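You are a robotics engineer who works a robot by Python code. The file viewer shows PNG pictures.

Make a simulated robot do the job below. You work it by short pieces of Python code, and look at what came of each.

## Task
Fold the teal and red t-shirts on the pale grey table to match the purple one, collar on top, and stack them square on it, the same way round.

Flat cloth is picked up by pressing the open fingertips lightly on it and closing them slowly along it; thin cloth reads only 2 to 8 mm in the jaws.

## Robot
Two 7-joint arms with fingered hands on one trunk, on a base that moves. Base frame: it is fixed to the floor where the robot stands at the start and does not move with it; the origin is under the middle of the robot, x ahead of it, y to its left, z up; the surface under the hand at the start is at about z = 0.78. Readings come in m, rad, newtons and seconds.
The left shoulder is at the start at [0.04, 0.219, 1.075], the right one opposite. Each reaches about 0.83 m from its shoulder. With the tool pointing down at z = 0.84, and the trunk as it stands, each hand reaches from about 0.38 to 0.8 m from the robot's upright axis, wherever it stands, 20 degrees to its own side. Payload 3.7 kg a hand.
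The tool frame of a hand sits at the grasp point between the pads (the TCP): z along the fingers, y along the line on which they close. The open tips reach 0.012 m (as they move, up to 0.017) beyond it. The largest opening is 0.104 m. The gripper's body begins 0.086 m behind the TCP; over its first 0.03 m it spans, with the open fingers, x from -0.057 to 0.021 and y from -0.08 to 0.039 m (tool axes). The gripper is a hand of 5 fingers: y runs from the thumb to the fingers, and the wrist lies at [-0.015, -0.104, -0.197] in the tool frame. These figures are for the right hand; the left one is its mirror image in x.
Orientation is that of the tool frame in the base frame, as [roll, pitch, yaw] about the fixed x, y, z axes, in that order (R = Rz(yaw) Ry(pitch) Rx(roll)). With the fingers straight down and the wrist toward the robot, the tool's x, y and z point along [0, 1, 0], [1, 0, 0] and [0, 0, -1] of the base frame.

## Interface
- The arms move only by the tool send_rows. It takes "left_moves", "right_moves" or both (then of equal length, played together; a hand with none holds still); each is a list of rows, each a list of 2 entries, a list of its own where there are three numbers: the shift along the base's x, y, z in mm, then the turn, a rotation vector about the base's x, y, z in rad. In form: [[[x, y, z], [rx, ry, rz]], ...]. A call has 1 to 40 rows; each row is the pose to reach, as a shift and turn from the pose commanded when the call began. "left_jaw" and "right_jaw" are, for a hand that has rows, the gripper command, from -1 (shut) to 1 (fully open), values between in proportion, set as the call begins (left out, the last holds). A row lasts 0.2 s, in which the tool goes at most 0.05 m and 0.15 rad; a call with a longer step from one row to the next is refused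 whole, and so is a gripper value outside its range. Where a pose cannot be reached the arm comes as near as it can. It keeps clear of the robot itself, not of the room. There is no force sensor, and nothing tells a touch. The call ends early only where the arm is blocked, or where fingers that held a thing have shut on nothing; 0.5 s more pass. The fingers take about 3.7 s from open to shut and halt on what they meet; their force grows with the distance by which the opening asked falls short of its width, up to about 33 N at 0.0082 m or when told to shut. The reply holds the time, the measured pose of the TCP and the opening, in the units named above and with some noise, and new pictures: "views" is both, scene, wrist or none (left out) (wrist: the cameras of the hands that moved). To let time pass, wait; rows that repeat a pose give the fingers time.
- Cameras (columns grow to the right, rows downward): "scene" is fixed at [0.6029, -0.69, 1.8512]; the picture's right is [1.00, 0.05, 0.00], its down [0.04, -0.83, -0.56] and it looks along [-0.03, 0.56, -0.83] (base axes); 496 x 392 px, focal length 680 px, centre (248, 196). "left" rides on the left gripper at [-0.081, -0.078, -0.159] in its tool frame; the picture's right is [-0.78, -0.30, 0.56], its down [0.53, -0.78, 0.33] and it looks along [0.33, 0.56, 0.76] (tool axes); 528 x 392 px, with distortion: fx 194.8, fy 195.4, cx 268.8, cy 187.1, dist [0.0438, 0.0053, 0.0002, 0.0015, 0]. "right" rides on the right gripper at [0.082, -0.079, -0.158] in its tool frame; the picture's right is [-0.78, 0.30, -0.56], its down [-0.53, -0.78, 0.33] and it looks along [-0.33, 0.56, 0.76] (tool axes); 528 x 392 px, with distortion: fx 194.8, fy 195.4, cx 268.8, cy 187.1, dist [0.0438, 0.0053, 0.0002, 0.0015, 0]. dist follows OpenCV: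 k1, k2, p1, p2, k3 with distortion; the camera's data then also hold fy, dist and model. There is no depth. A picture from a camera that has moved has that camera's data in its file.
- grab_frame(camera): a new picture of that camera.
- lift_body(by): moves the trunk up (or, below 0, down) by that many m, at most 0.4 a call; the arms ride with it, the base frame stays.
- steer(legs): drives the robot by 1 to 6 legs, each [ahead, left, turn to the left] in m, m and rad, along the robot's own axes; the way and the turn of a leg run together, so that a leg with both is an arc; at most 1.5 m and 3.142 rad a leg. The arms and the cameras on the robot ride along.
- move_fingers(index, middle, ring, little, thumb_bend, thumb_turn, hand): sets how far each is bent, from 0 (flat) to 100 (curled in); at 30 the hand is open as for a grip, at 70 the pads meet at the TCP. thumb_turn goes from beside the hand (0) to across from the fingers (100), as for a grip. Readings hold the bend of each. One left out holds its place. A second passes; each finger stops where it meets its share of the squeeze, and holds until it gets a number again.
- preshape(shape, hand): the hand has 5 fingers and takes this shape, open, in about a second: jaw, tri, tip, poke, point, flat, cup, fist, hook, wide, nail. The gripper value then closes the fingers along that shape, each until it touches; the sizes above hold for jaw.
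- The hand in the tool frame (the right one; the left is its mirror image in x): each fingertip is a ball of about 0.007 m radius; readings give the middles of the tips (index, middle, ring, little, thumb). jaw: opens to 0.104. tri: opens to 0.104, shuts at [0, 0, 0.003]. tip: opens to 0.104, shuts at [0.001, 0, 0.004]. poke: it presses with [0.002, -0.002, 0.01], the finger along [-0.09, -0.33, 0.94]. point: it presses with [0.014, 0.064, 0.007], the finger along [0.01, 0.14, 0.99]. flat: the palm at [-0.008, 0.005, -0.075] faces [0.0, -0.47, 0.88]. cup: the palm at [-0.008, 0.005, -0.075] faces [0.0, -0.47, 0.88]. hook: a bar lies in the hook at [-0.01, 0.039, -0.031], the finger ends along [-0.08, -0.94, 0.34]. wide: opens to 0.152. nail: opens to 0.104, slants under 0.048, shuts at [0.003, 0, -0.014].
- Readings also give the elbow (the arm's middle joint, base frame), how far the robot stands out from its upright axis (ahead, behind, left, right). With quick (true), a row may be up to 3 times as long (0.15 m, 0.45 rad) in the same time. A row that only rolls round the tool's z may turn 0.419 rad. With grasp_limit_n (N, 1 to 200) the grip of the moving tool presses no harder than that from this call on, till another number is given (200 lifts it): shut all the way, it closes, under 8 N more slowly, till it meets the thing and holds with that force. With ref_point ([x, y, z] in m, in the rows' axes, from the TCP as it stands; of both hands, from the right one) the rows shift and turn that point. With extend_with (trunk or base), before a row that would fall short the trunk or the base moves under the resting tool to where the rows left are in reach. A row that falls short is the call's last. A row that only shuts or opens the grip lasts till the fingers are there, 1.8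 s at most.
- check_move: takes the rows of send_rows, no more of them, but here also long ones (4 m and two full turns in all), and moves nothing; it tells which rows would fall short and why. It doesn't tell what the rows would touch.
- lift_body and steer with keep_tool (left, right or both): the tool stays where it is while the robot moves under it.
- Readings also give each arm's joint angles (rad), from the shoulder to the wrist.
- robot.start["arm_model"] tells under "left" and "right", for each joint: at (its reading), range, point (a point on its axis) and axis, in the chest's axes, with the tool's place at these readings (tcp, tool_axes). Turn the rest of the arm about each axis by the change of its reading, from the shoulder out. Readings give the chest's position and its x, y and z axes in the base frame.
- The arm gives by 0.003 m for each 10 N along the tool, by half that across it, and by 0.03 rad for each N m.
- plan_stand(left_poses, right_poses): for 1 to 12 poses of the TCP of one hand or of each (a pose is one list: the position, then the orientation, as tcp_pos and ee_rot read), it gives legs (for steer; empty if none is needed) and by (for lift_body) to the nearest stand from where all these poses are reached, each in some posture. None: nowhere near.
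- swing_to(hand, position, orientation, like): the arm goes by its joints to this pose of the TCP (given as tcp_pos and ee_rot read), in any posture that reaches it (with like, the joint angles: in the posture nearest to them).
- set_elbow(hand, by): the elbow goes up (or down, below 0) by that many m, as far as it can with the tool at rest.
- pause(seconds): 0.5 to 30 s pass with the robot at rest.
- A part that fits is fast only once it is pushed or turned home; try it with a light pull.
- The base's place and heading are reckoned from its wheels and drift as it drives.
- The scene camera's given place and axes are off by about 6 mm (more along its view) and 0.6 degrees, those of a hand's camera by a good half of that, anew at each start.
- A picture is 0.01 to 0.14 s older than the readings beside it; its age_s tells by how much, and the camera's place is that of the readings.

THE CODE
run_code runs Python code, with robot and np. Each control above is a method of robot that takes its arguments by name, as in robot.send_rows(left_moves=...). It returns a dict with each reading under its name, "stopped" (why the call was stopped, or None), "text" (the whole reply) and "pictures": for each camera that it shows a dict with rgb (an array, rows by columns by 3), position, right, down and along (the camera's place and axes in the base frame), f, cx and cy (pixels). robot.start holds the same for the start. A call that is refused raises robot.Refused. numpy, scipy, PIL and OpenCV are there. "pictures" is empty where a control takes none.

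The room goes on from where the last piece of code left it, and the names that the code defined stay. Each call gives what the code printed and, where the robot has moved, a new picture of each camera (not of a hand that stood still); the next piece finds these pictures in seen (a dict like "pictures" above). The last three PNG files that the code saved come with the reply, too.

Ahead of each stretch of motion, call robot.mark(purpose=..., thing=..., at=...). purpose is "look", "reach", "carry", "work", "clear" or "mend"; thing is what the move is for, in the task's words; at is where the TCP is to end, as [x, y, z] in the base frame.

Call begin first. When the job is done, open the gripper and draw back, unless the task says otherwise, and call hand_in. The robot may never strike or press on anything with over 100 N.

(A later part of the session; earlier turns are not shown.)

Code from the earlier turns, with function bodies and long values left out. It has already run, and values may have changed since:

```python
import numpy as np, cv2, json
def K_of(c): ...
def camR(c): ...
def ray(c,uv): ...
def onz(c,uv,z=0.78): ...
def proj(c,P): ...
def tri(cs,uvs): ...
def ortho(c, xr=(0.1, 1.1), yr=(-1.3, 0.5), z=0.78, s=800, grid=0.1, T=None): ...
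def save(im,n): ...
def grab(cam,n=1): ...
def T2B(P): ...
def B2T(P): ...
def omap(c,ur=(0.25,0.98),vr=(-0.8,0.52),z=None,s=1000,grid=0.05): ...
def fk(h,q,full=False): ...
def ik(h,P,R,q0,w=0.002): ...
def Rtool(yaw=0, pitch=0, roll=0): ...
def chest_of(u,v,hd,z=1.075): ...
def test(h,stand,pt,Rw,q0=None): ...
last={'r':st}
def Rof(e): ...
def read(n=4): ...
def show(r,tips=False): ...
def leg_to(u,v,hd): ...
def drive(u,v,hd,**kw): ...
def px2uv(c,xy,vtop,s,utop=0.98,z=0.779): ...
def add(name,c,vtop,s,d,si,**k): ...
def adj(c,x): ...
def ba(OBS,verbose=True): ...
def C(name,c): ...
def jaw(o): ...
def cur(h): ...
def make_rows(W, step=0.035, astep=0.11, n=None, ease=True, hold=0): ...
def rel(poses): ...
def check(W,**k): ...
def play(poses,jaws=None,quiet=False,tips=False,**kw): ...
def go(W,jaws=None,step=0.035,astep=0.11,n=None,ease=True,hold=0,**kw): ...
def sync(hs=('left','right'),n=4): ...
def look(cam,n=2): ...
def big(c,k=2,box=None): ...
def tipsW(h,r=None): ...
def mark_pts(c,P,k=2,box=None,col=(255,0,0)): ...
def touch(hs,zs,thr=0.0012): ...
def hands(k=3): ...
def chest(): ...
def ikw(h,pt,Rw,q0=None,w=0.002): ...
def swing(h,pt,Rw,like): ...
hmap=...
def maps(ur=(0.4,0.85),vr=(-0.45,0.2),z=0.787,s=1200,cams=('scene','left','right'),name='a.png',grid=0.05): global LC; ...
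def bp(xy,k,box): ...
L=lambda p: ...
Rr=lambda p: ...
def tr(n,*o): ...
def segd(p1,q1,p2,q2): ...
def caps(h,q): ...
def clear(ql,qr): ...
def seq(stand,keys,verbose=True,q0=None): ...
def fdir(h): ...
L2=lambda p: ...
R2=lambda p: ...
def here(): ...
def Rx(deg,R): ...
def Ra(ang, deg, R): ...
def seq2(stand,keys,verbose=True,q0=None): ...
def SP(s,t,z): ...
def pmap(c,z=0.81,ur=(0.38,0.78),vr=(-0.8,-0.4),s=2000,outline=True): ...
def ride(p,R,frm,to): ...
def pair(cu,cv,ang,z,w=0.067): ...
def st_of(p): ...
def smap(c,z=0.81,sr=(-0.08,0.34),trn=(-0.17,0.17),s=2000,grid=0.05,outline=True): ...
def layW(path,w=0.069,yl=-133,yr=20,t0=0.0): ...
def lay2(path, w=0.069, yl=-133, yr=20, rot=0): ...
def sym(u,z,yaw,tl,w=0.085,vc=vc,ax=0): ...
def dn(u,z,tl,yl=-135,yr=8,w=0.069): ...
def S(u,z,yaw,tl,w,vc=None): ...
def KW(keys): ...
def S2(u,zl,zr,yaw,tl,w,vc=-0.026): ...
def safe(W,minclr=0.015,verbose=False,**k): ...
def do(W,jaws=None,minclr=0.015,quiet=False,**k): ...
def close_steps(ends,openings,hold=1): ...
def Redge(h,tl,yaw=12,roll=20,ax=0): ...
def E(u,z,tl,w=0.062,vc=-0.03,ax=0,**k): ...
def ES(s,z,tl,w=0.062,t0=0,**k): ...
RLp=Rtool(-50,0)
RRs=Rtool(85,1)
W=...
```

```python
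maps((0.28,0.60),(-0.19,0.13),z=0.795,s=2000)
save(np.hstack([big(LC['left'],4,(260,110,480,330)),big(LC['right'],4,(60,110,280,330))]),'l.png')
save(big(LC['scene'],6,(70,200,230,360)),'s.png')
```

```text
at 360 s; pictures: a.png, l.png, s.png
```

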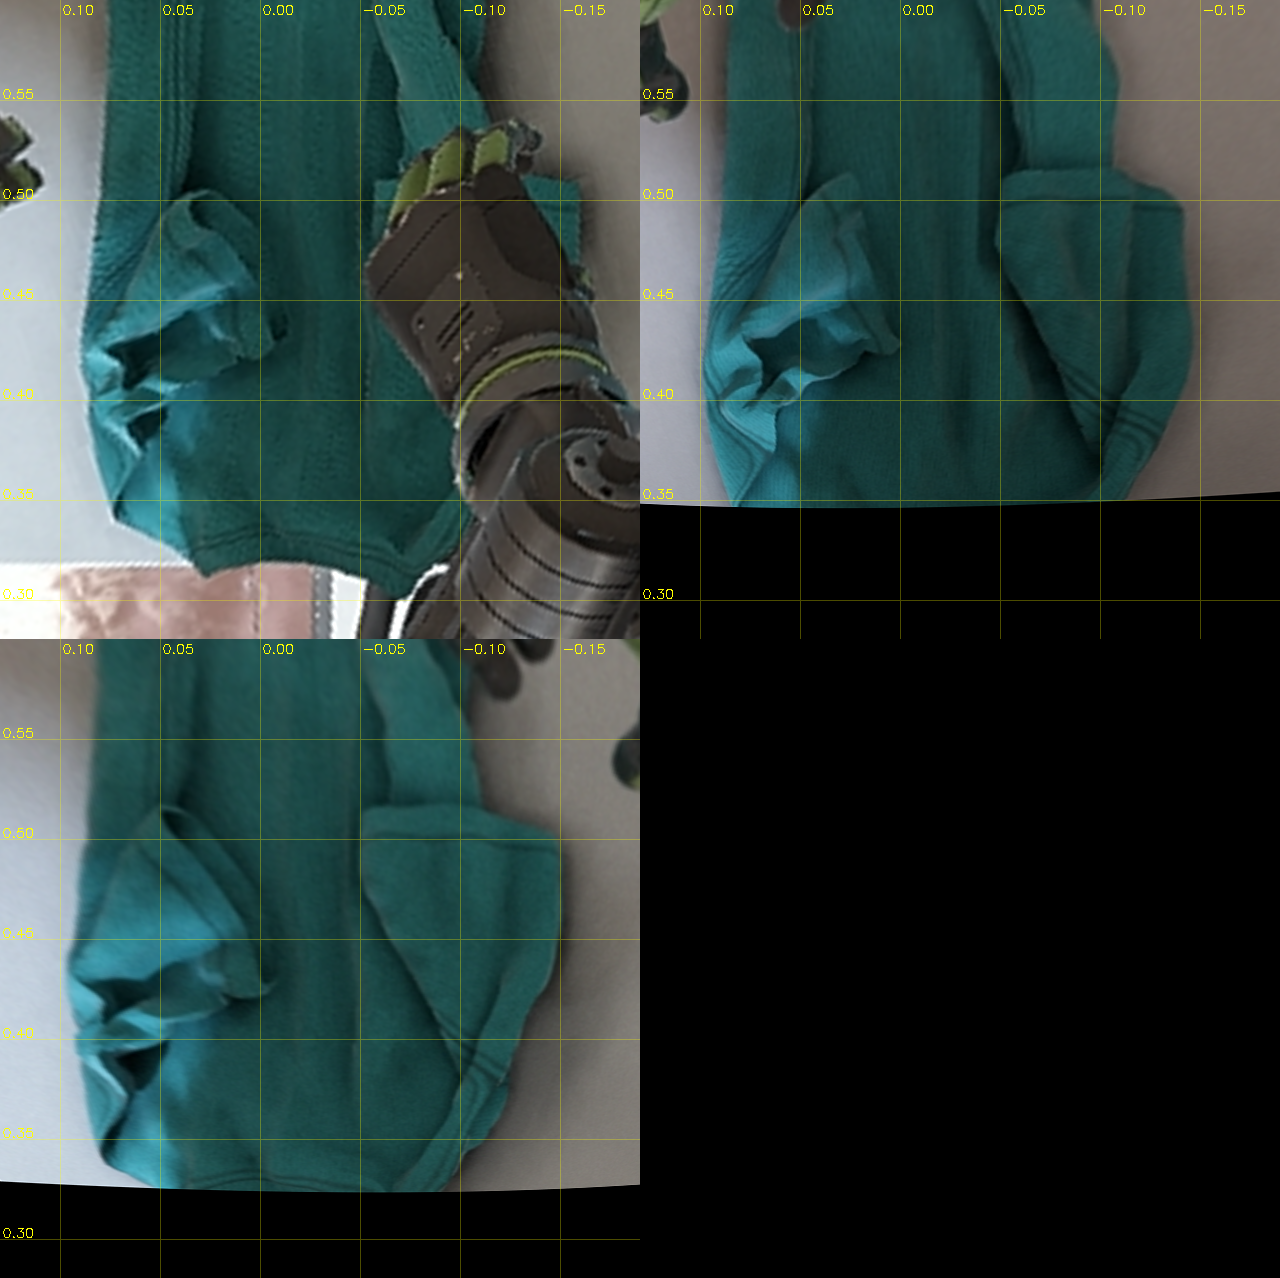

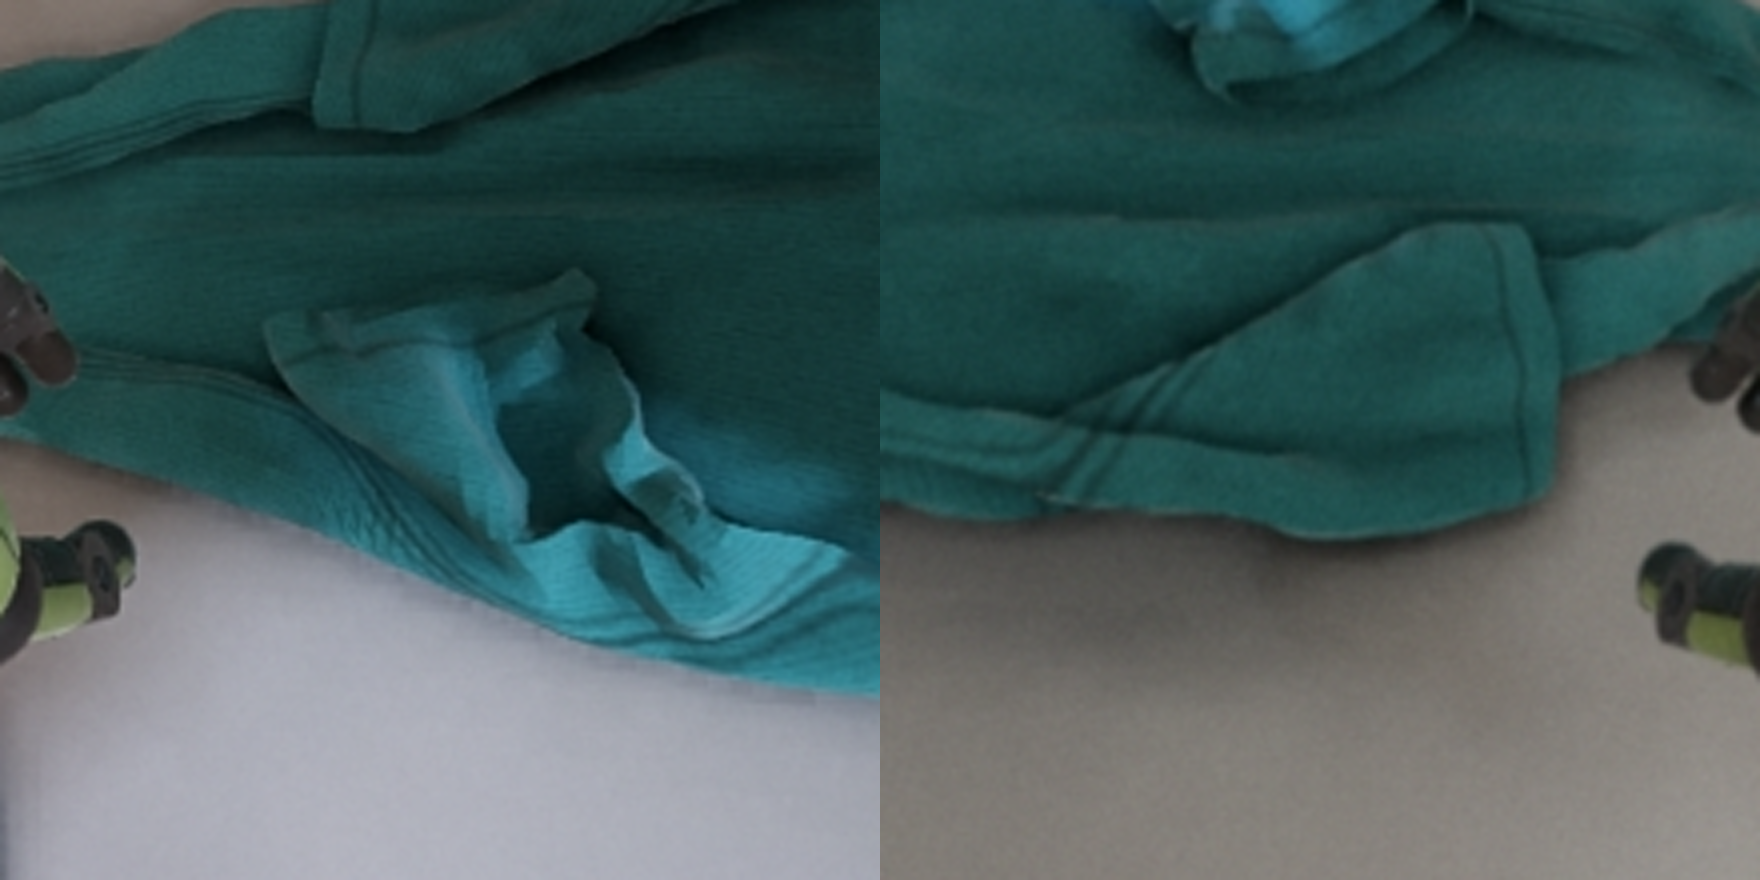

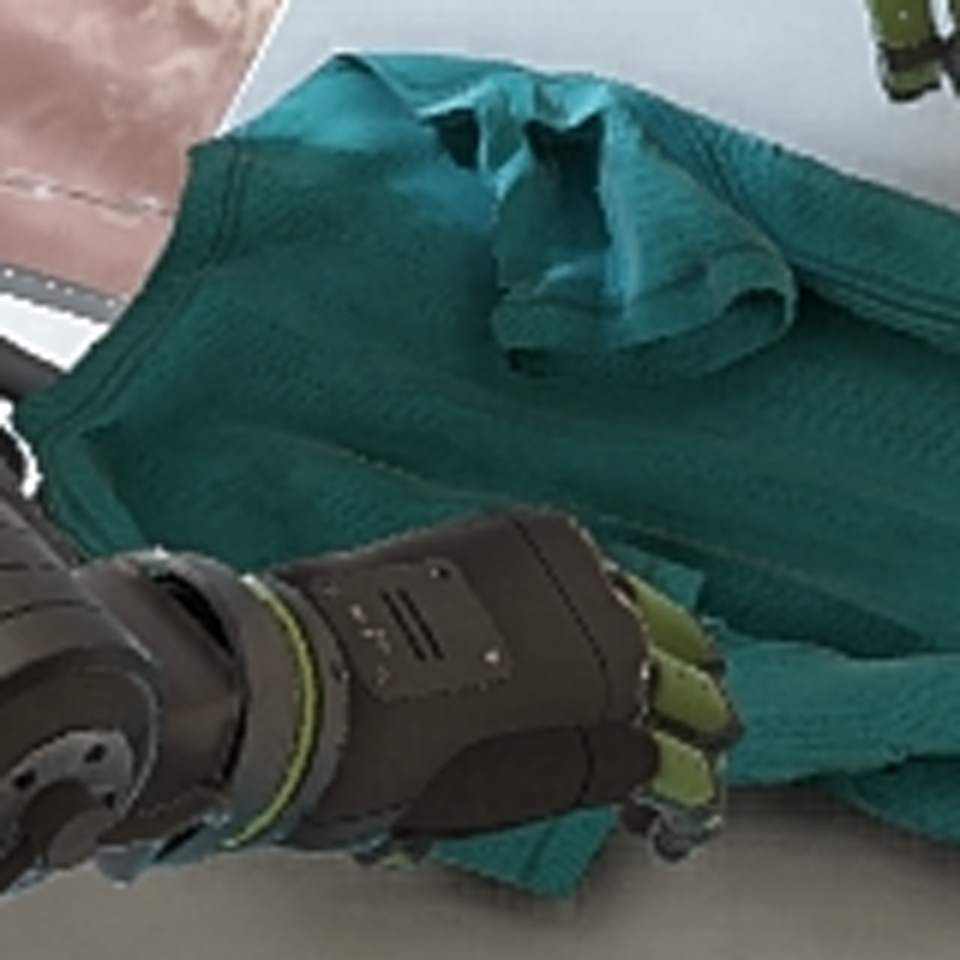

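```python
import inspect
print(here())
```

```text
(np.float64(0.05223555101370957), np.float64(-0.022238192604034715), np.float64(-0.18338157096681745), 1.0764)
at 360 s; pictures: none, as the robot has not moved
```

```python
maps(ur=(0.25,0.8),vr=(-0.25,0.25),z=0.787,s=1300,name='a.png')
from PIL import Image
im=LC['scene']
print(type(im))
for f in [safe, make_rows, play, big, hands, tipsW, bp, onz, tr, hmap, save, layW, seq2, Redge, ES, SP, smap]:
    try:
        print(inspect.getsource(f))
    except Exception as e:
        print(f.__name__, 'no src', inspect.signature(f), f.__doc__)
```

```text
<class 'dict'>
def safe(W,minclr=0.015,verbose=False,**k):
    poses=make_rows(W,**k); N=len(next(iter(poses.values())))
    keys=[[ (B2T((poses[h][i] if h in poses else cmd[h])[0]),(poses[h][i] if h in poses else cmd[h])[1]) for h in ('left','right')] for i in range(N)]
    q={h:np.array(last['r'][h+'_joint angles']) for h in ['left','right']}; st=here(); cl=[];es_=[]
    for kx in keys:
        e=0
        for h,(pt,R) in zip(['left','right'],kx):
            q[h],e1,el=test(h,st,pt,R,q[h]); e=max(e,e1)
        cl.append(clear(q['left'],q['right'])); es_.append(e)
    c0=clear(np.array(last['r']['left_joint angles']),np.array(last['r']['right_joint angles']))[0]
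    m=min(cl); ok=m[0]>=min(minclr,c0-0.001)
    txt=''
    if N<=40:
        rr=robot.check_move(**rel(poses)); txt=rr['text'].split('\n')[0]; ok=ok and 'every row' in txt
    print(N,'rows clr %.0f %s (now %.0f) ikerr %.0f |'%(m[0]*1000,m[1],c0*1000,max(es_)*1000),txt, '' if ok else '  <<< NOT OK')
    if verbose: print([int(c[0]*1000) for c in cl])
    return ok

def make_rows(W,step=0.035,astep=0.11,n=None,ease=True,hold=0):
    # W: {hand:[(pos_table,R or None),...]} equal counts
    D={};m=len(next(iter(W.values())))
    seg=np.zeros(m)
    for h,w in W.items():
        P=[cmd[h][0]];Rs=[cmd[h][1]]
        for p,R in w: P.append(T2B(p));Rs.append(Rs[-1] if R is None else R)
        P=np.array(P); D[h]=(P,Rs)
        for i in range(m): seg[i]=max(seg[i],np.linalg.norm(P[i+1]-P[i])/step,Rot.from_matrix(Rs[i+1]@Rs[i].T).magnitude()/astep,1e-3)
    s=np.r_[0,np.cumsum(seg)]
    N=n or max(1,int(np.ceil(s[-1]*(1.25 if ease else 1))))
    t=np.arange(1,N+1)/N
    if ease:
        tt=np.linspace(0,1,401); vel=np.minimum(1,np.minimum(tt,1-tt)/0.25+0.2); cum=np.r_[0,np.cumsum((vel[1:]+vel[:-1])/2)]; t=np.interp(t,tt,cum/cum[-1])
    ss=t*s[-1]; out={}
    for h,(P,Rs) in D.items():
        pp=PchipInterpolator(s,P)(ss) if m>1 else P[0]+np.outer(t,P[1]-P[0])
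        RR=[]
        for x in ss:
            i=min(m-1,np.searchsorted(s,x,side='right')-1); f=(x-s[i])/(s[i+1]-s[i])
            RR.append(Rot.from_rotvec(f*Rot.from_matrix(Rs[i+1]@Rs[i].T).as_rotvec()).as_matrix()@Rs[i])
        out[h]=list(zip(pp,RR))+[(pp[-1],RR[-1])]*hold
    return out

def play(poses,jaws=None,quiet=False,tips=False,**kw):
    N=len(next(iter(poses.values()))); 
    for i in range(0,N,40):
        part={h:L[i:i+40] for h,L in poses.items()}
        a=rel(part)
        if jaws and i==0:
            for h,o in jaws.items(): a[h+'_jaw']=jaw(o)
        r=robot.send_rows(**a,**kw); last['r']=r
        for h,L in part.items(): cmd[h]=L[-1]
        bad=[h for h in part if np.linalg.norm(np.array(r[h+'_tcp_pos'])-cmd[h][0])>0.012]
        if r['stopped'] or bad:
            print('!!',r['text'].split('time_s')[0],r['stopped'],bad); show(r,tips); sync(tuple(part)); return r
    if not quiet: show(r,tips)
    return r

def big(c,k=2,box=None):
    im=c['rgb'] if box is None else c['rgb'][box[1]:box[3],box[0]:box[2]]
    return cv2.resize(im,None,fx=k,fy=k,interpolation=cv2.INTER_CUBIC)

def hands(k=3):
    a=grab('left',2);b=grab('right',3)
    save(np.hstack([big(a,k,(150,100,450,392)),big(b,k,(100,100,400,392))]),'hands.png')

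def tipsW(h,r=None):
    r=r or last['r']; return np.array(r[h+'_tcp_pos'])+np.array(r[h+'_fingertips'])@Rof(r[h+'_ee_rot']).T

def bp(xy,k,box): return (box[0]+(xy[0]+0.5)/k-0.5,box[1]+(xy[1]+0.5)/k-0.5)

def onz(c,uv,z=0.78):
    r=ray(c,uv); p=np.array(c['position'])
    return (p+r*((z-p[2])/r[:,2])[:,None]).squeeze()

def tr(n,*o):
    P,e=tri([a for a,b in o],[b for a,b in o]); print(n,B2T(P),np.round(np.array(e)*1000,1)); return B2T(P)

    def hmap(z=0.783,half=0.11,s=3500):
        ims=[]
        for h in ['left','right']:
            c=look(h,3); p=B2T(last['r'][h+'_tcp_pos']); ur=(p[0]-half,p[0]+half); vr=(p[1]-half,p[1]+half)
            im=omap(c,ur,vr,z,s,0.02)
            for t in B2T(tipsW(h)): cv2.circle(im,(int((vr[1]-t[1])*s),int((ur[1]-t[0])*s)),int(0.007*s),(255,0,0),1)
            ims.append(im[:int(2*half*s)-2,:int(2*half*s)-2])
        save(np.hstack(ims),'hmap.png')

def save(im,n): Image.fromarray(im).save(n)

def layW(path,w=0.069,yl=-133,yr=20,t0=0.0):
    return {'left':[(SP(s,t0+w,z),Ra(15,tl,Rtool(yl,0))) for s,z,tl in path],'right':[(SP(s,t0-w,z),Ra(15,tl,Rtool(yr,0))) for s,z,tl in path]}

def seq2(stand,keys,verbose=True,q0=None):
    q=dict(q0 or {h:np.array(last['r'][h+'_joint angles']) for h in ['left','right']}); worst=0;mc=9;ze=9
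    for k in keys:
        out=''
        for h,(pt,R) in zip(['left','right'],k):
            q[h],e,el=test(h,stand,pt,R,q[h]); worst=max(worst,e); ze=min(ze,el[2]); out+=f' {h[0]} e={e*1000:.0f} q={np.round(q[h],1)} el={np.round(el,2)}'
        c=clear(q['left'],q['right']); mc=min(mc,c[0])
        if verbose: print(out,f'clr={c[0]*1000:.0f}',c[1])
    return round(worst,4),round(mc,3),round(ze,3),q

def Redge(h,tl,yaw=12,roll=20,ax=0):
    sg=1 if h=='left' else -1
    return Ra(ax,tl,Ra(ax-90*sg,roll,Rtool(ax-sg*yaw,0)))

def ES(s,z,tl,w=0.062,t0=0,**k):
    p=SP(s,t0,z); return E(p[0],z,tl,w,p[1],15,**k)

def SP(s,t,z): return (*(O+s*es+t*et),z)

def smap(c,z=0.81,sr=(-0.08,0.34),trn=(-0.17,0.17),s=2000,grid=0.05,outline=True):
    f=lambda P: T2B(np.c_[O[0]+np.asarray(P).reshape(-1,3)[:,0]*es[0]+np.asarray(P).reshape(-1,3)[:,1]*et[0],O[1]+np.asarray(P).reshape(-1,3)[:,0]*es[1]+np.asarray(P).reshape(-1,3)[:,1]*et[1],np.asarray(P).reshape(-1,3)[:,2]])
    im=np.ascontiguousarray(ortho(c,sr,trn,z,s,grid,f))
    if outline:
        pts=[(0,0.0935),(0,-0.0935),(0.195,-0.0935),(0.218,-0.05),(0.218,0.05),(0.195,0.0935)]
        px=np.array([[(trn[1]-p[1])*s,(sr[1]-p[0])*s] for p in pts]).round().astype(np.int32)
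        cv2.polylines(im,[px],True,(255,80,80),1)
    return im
at 360 s; pictures: a.png
```

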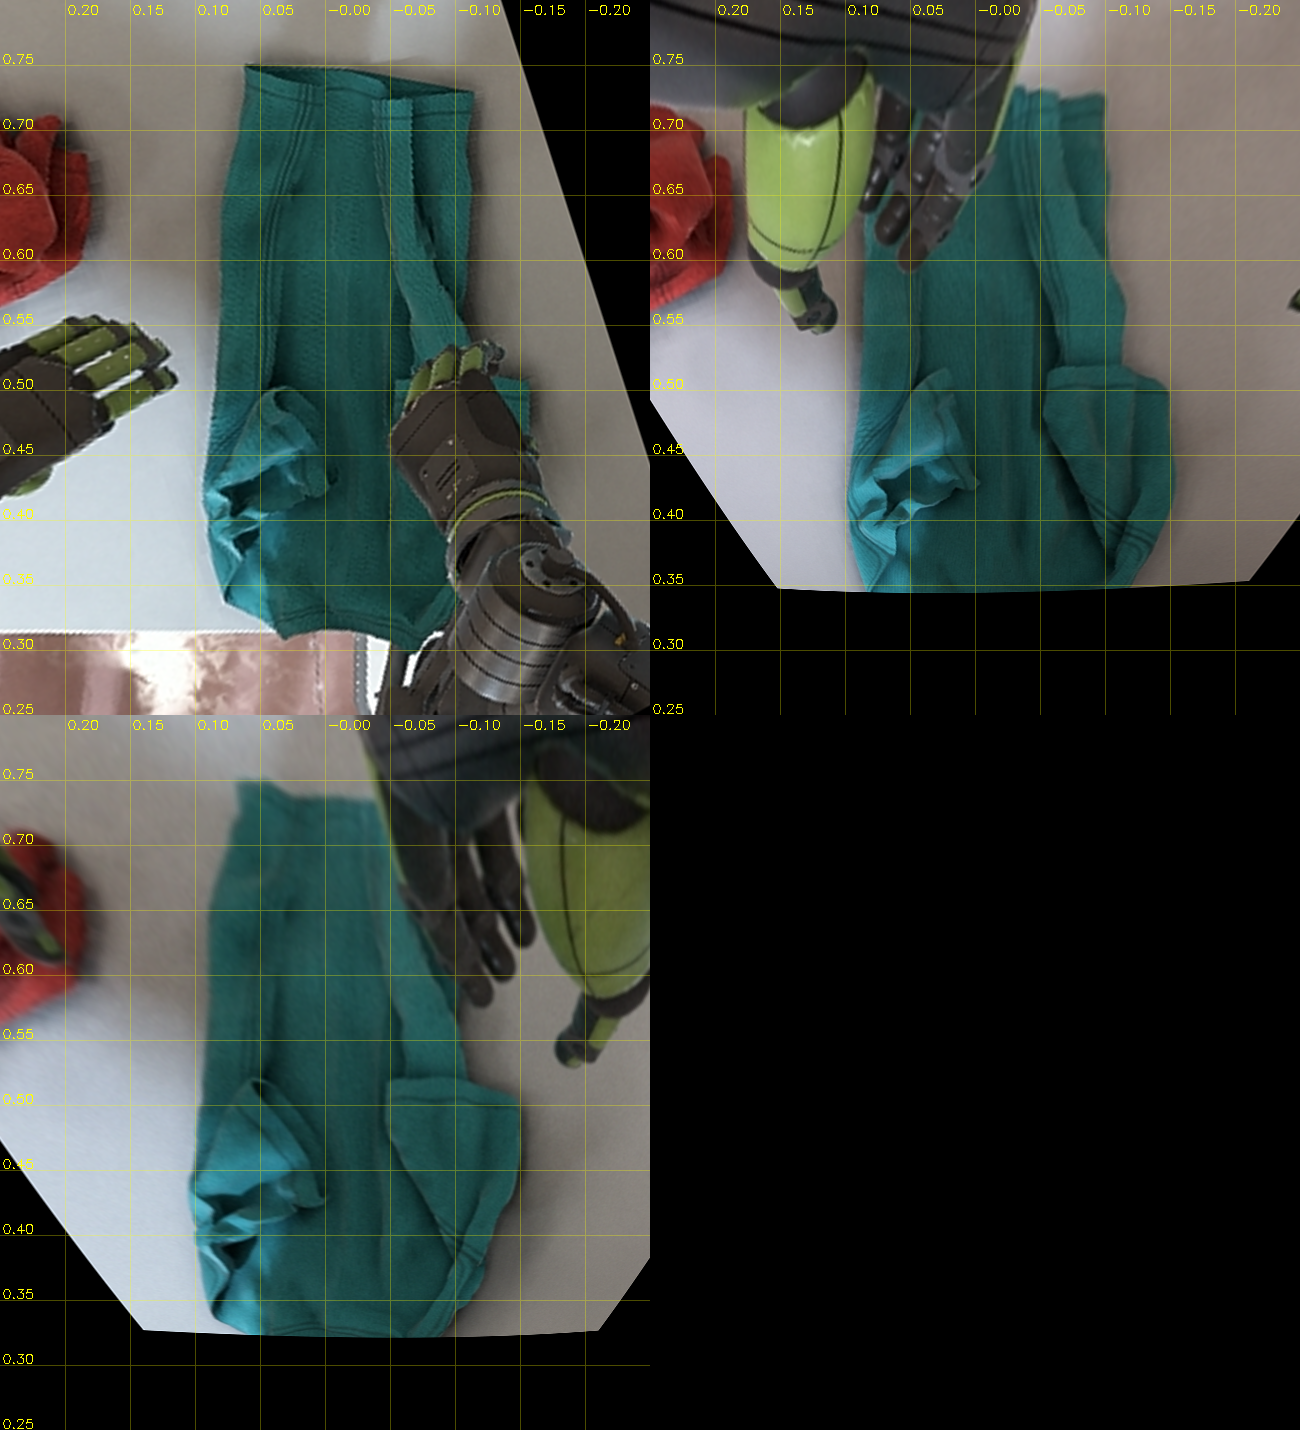

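```python
save(big(LC['scene'],3),'s.png')
save(big(LC['left'],3,(60,60,528,392)),'l.png')
save(big(LC['right'],3,(0,60,468,392)),'r.png')
print(last['r']['text'])
```

```text
time_s: 359.5
left_tcp_pos: [0.5252, -0.0474, 0.89]
left_ee_rot: [3.141, 0.004, 0.438]
left_opening: 0.036
left_shape: jaw
left_bend: [56.0, 56.0, 56.0, 56.0, 56.0, 100.0]
left_fingertips: [[-0.0054, 0.0249, 0.0043], [0.0108, 0.0247, 0.0035], [0.028, 0.025, 0.0011], [0.0431, 0.0275, -0.0115], [-0.0004, -0.0263, 0.0028]]
left_joint angles: [1.342, 0.859, -1.246, 1.983, 1.346, -1.134, 0.243]
left_elbow: [0.413, 0.331, 1.0331]
right_tcp_pos: [0.4417, -0.2833, 0.8851]
right_ee_rot: [3.141, -0.001, 2.183]
right_opening: 0.0356
right_shape: jaw
right_bend: [56.0, 56.0, 56.0, 56.0, 57.0, 100.0]
right_fingertips: [[0.0057, 0.0254, 0.0047], [-0.0111, 0.0242, 0.004], [-0.0289, 0.0262, 0.0002], [-0.0428, 0.0269, -0.0111], [0.0002, -0.0257, 0.0024]]
right_joint angles: [1.881, 0.967, -1.925, 2.058, 1.532, -0.771, 0.246]
right_elbow: [0.1451, -0.546, 1.1299]
left joints allow a turn about the tool's z of: [3.142, -3.142]
right joints allow a turn about the tool's z of: [2.618, -3.142]
trunk travel left (down, up): [-0.315, 0.157]
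robot x, y, heading: [0.0447, -0.035, -0.265]
stands out: [0.54, 0.39, 0.52, 0.54]
chest position: [0.0494, -0.0333, 1.0764]
chest axes: [[0.9652, -0.2614, -0.0018], [0.2614, 0.9652, 0.0001], [0.0017, -0.0006, 1.0]]
at 360 s; pictures: s.png, l.png, r.png
```

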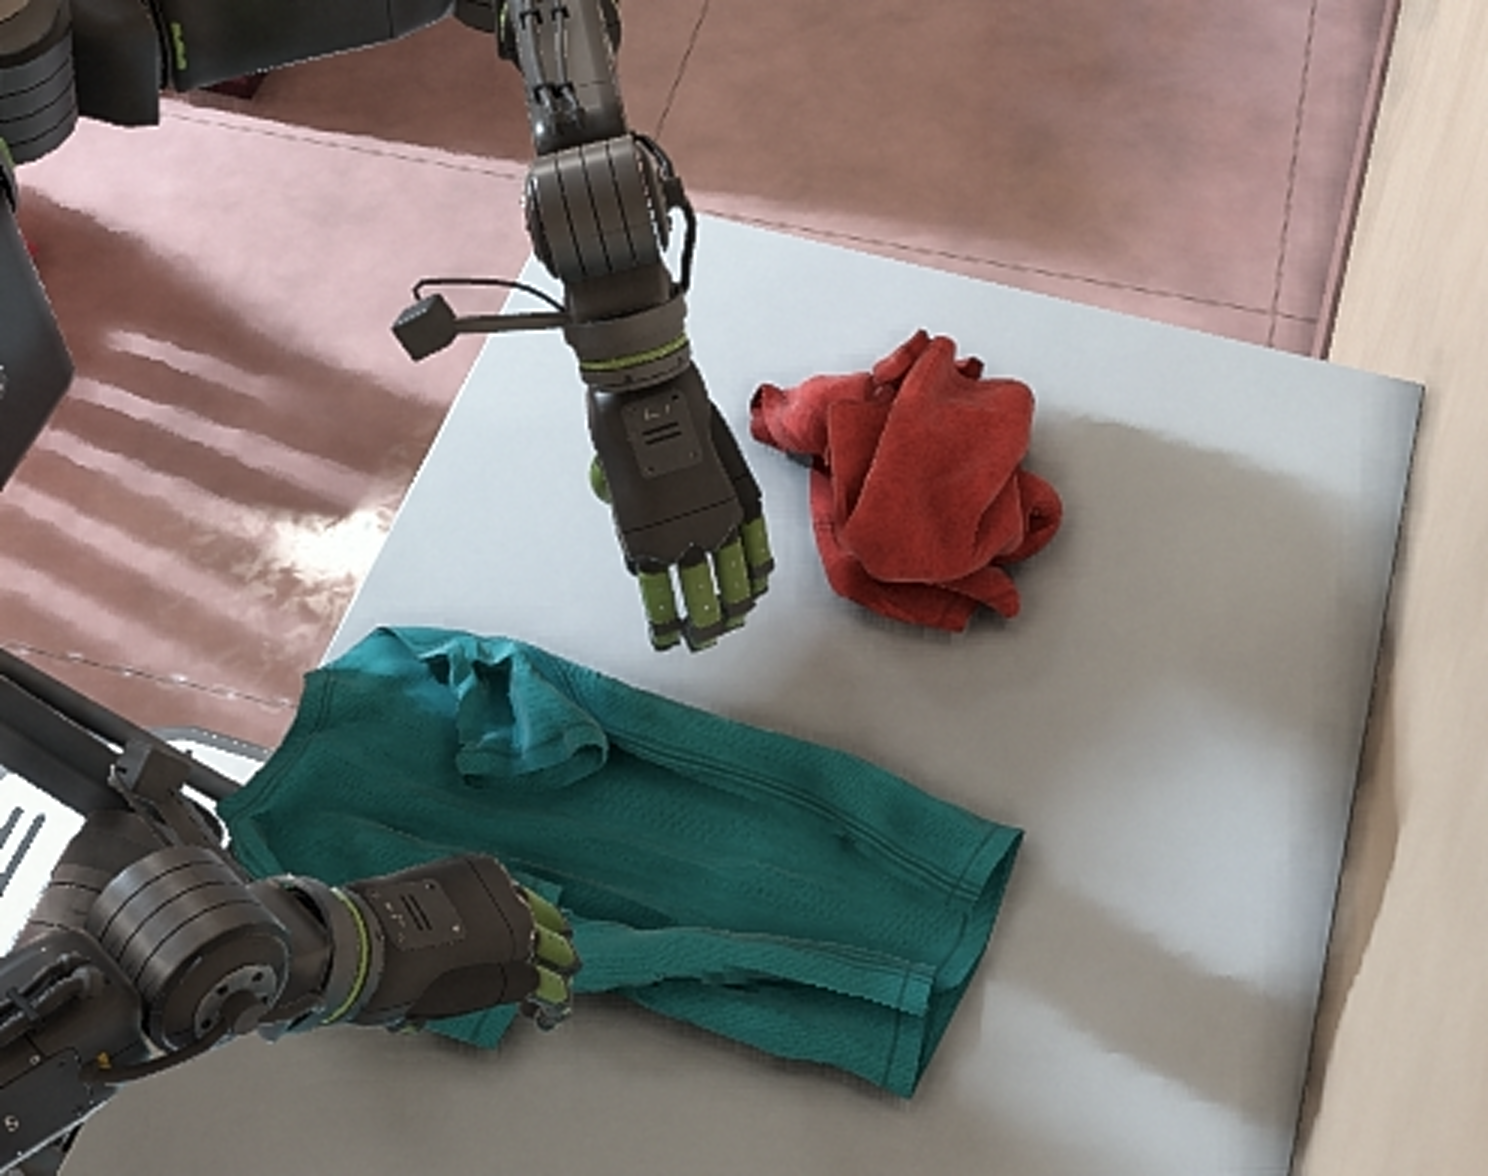

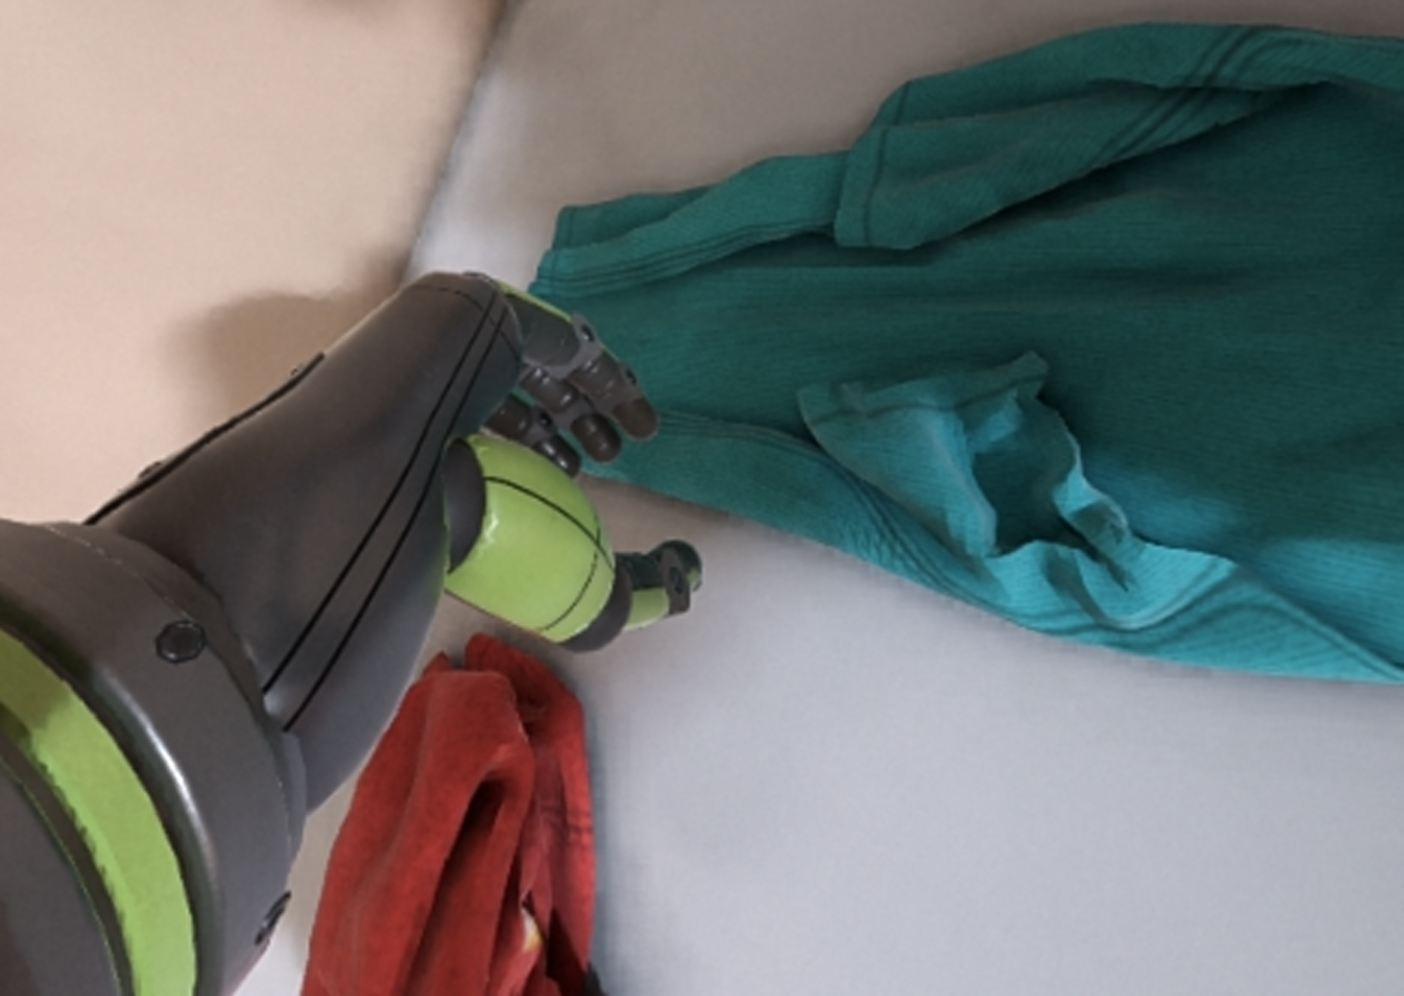

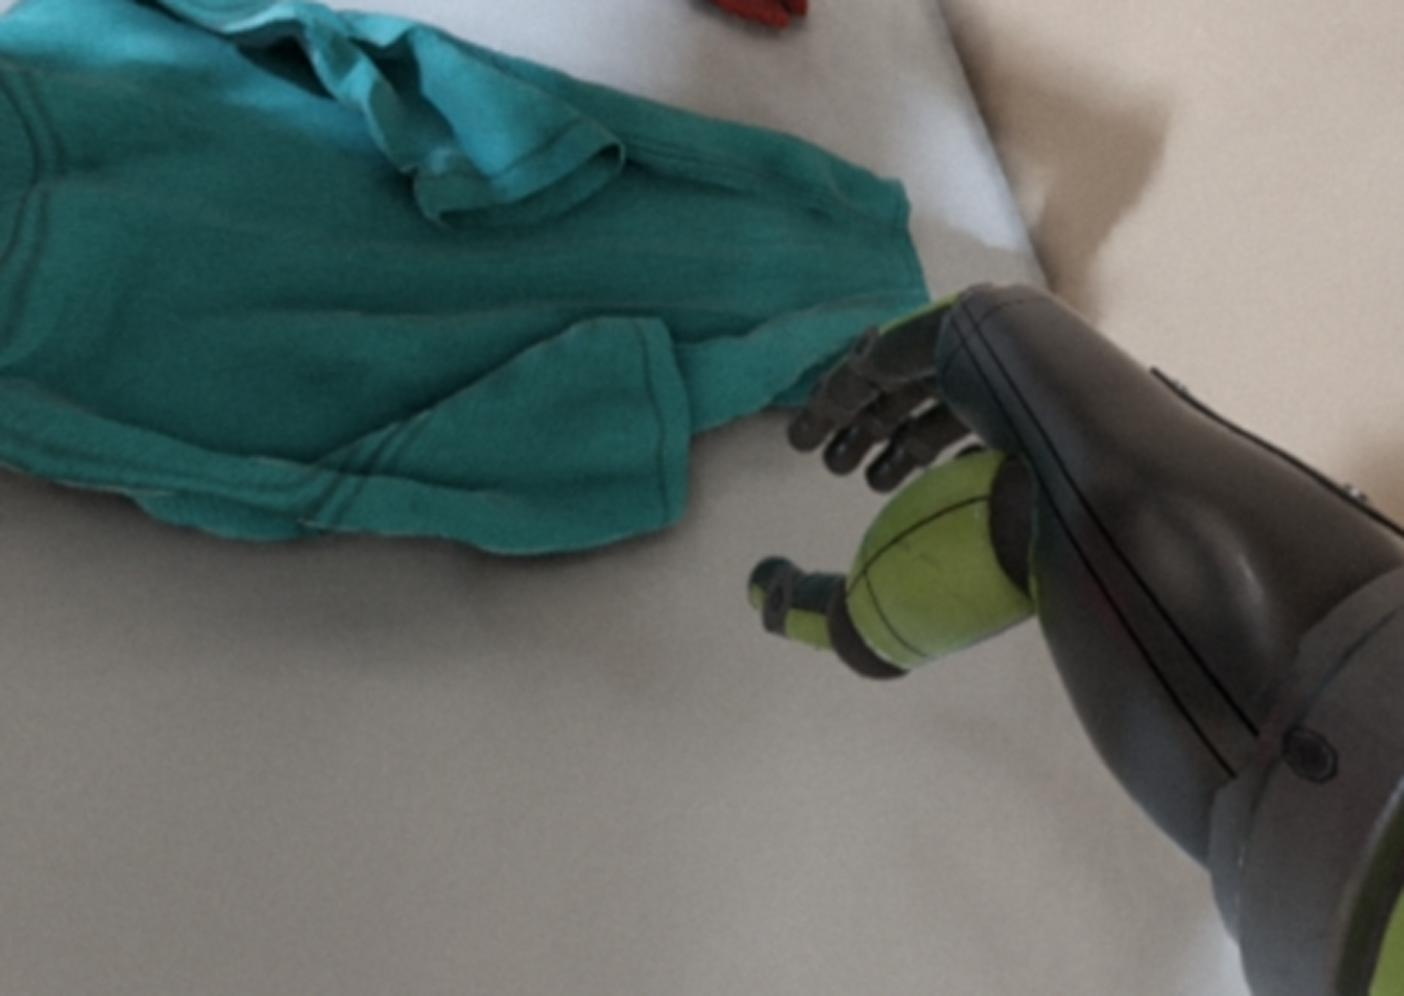

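```python
S=lambda x,y:(LC['scene'],bp((x,y),3,(0,0)))
L=lambda x,y:(LC['left'],bp((x,y),3,(60,60)))
Rr=lambda x,y:(LC['right'],bp((x,y),3,(0,60)))
tr('L top corner',S(465,780),L(1035,355),Rr(440,222))
tr('L under corner',S(605,760),L(802,388),Rr(622,150))
tr('L cuff mid upper',S(520,770),L(940,385),Rr(505,200))
tr('R cuff inner',S(558,882),L(838,243),Rr(660,320))
tr('R cuff outer',S(497,1047),L(905,82),Rr(683,515))
tr('hem L',S(1022,830),Rr(903,182))
tr('hem R',S(912,1098),L(562,208))
tr('hem ridge',S(935,968),L(532,285))
save(np.hstack([omap(LC[k],(0.29,0.56),(-0.18,0.12),0.79,1700,0.02) for k in ['scene','left','right']]),'a.png')
```

```text
L top corner [ 0.428 -0.003  0.786] [2.8 0.8 2.7]
L under corner [0.507 0.027 0.81 ] [6.3 1.3 5.7]
L cuff mid upper [0.457 0.013 0.786] [2.1 1.  1.9]
R cuff inner [ 0.51  -0.054  0.797] [3.7 2.3 2.6]
R cuff outer [ 0.505 -0.15   0.783] [3.5 4.5 4.8]
hem L [0.749 0.063 0.788] [1.7 1.7]
hem R [ 0.733 -0.107  0.779] [3.8 3.8]
hem ridge [ 0.725 -0.036  0.79 ] [2.6 2.6]
at 360 s; pictures: a.png
```

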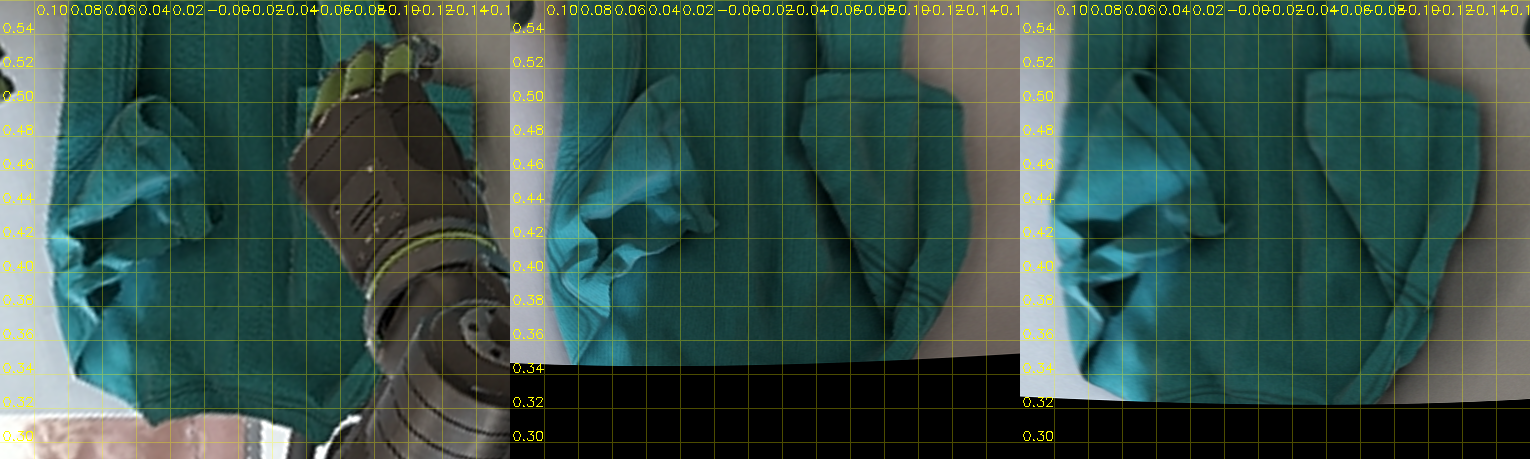

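```python
robot.mark(purpose='mend',thing='left sleeve of the teal t-shirt',at=T2B([0.44,0.02,0.7925]).tolist())
RL=Rtool(-20,2)
W={'left':[((0.455,0.03,0.845),RL),((0.44,0.02,0.815),RL),((0.44,0.02,0.7925),RL)],
   'right':[((0.49,-0.26,0.875),Rtool(30,2)),((0.485,-0.29,0.87),Rtool(22,2)),((0.48,-0.30,0.87),Rtool(20,2))]}
r=do(W,jaws={'left':0.036,'right':0.03},hold=1)
hmap(0.79)
```

```text
10 rows clr 161 cam-cam (now 171) ikerr 0 | every row is in reach 
t 362.6 stopped None
  left T [0.4396 0.0205 0.7934] err mm [-0.4  0.5  0.9] rot err [ 0.003  0.001 -0.002] open 0.036 q [ 1.13  0.62 -1.48  2.29  0.54 -1.48  1.28]
  right T [ 0.4792 -0.2997  0.8705] err mm [-0.8  0.3  0.5] rot err [-0.003  0.    -0.   ] open 0.029 q [ 1.9   1.4  -1.97  2.23  1.19 -0.89  0.62]
  base T [ 0.052 -0.022] -0.2 chest z 1.077
at 363 s; pictures: scene, right, left, hmap.png
```

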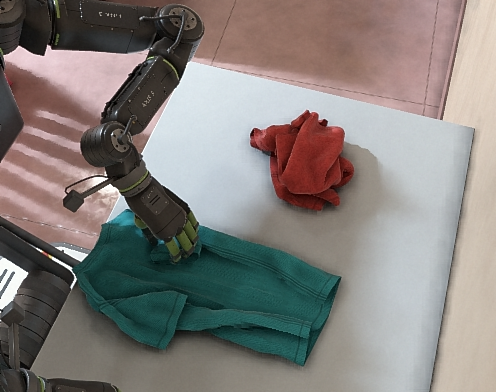

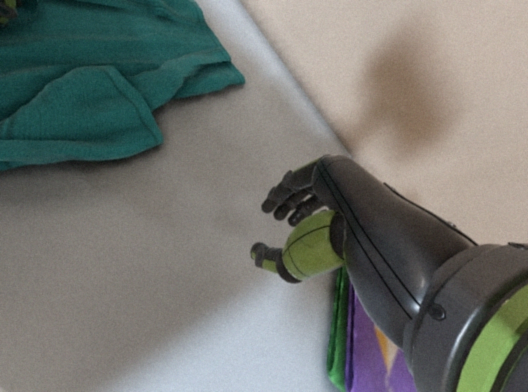

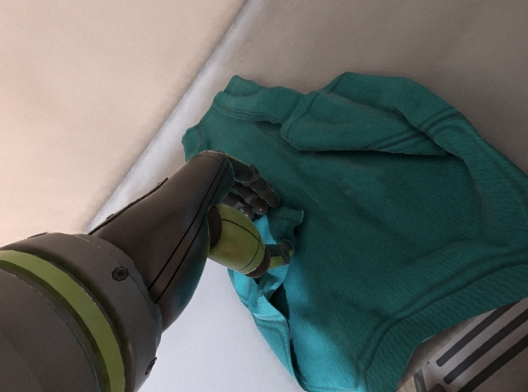

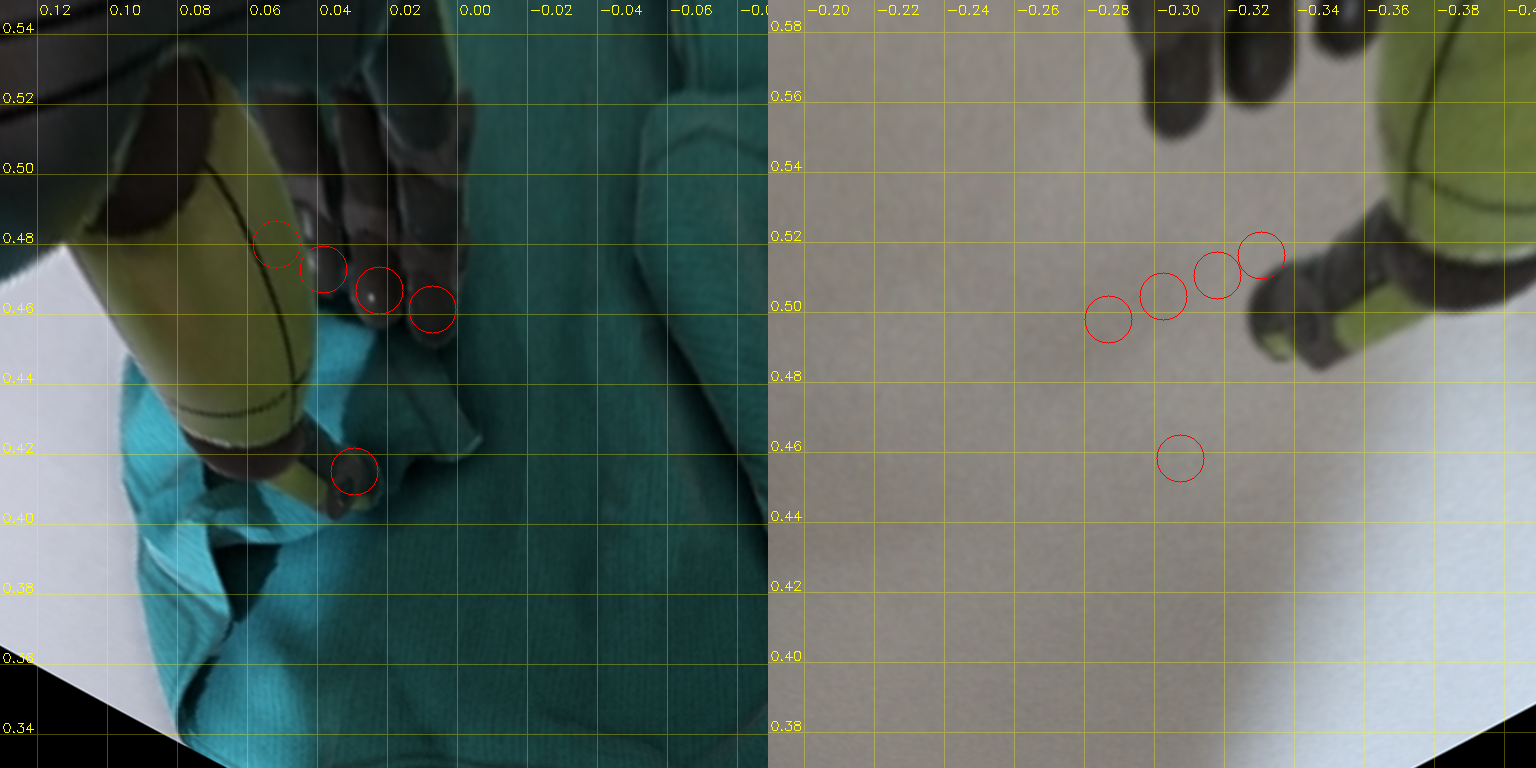

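```python
r=close_steps({'left':((0.44,0.02,0.7925),RL)},[0.0])
r=go({'left':[((0.438,0.012,0.822),RL)]},n=3,hold=1)
hands()
```

```text
0 365.1 {'left': (0.0, np.float64(1.0))} None
t 366.0 stopped None
  left T [0.4384 0.0124 0.8225] err mm [0.4 0.4 0.5] rot err [ 0.002 -0.    -0.002] open 0.0 q [ 1.2   0.58 -1.44  2.31  0.62 -1.54  1.3 ]
  right T [ 0.4795 -0.2997  0.8706] err mm [-0.5  0.3  0.6] rot err [-0.003  0.    -0.   ] open 0.029 q [ 1.9   1.4  -1.97  2.22  1.19 -0.89  0.62]
  base T [ 0.052 -0.022] -0.2 chest z 1.0772
at 366 s; pictures: scene, left, hands.png
```

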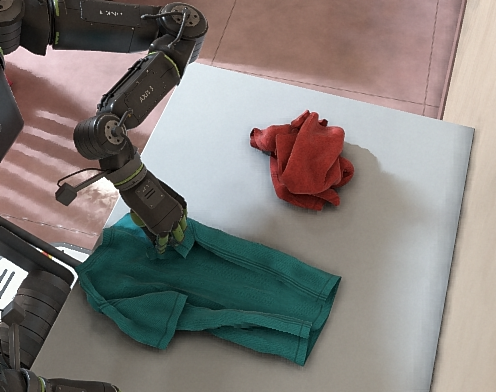

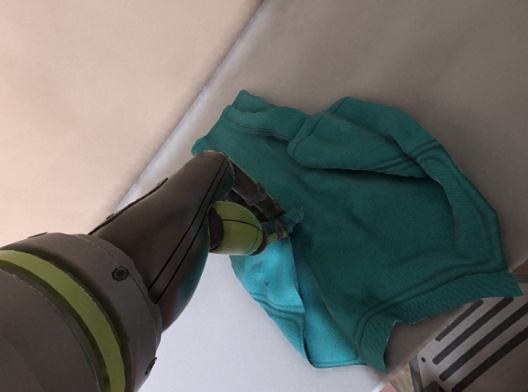

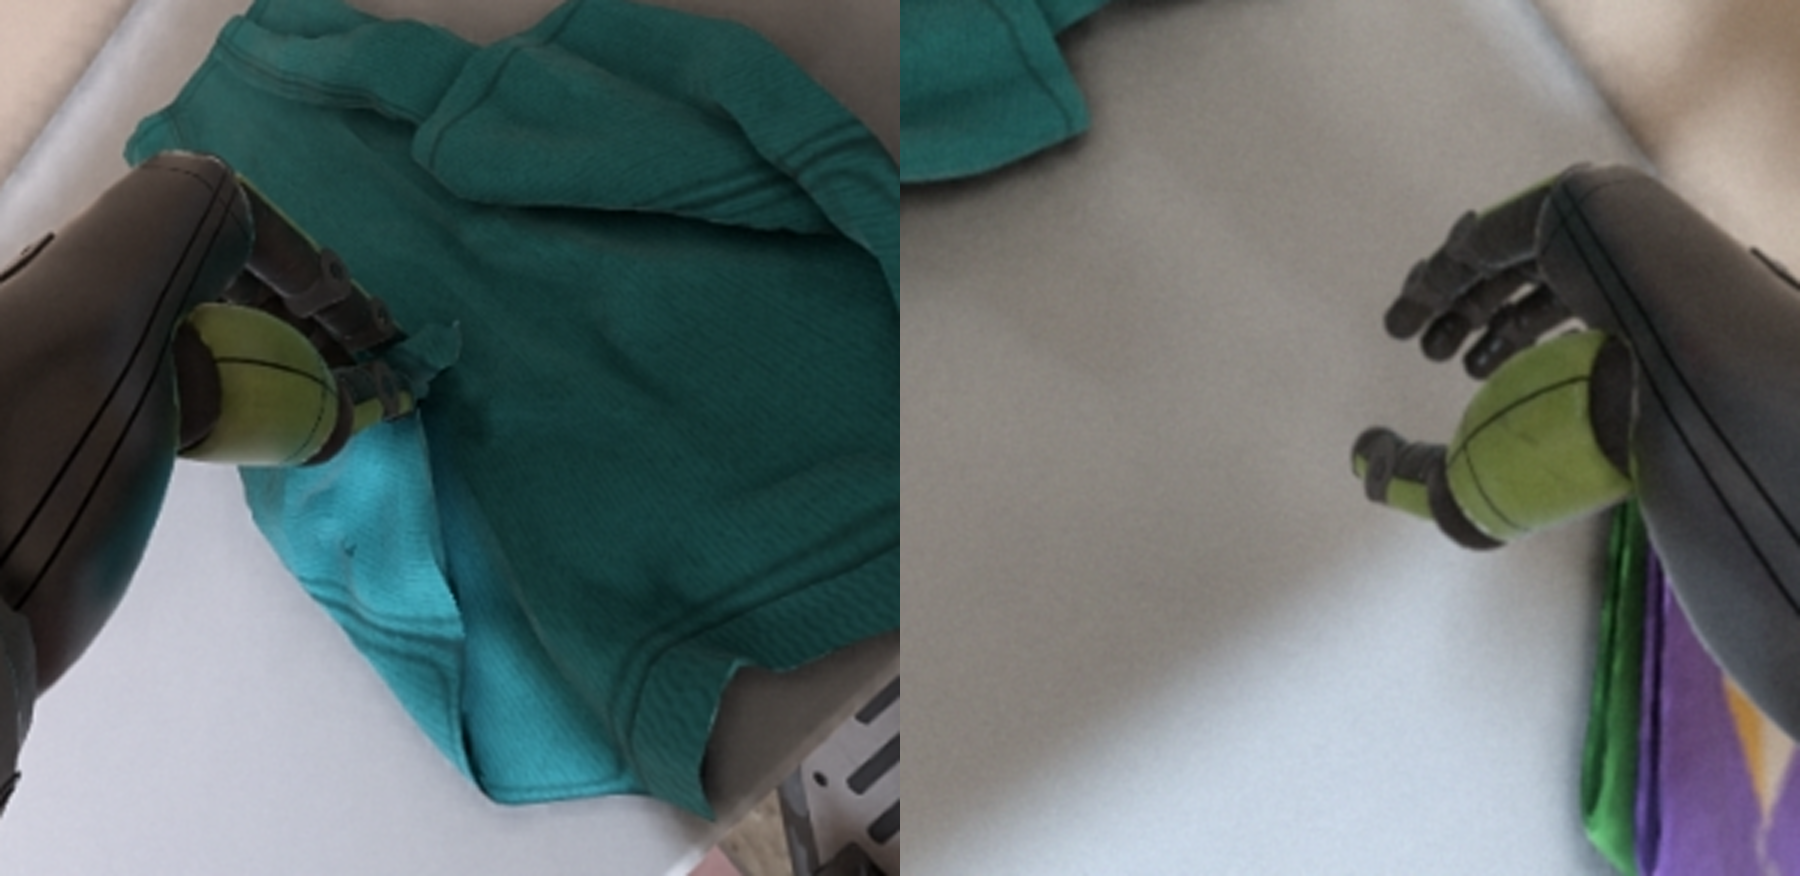

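```python
RL2=Rtool(-12,2)
r=do({'left':[((0.428,-0.025,0.818),Rtool(-16,2)),((0.42,-0.052,0.803),RL2)]},step=0.02,hold=1)
maps(ur=(0.25,0.8),vr=(-0.25,0.25),z=0.787,s=1300,cams=('scene','left'),name='a.png')
```

```text
6 rows clr 102 cam-cam (now 165) ikerr 0 | every row is in reach 
t 367.6 stopped None
  left T [ 0.4192 -0.0516  0.8031] err mm [-0.8  0.4  0.1] rot err [ 0.004 -0.001  0.002] open 0.0 q [ 1.14  0.29 -1.5   2.2   0.5  -1.77  1.51]
  right T [ 0.4795 -0.2995  0.8706] err mm [-0.5  0.5  0.6] rot err [-0.003  0.    -0.   ] open 0.029 q [ 1.9   1.4  -1.97  2.23  1.19 -0.89  0.62]
  base T [ 0.052 -0.022] -0.2 chest z 1.0773
at 368 s; pictures: scene, left, a.png
```

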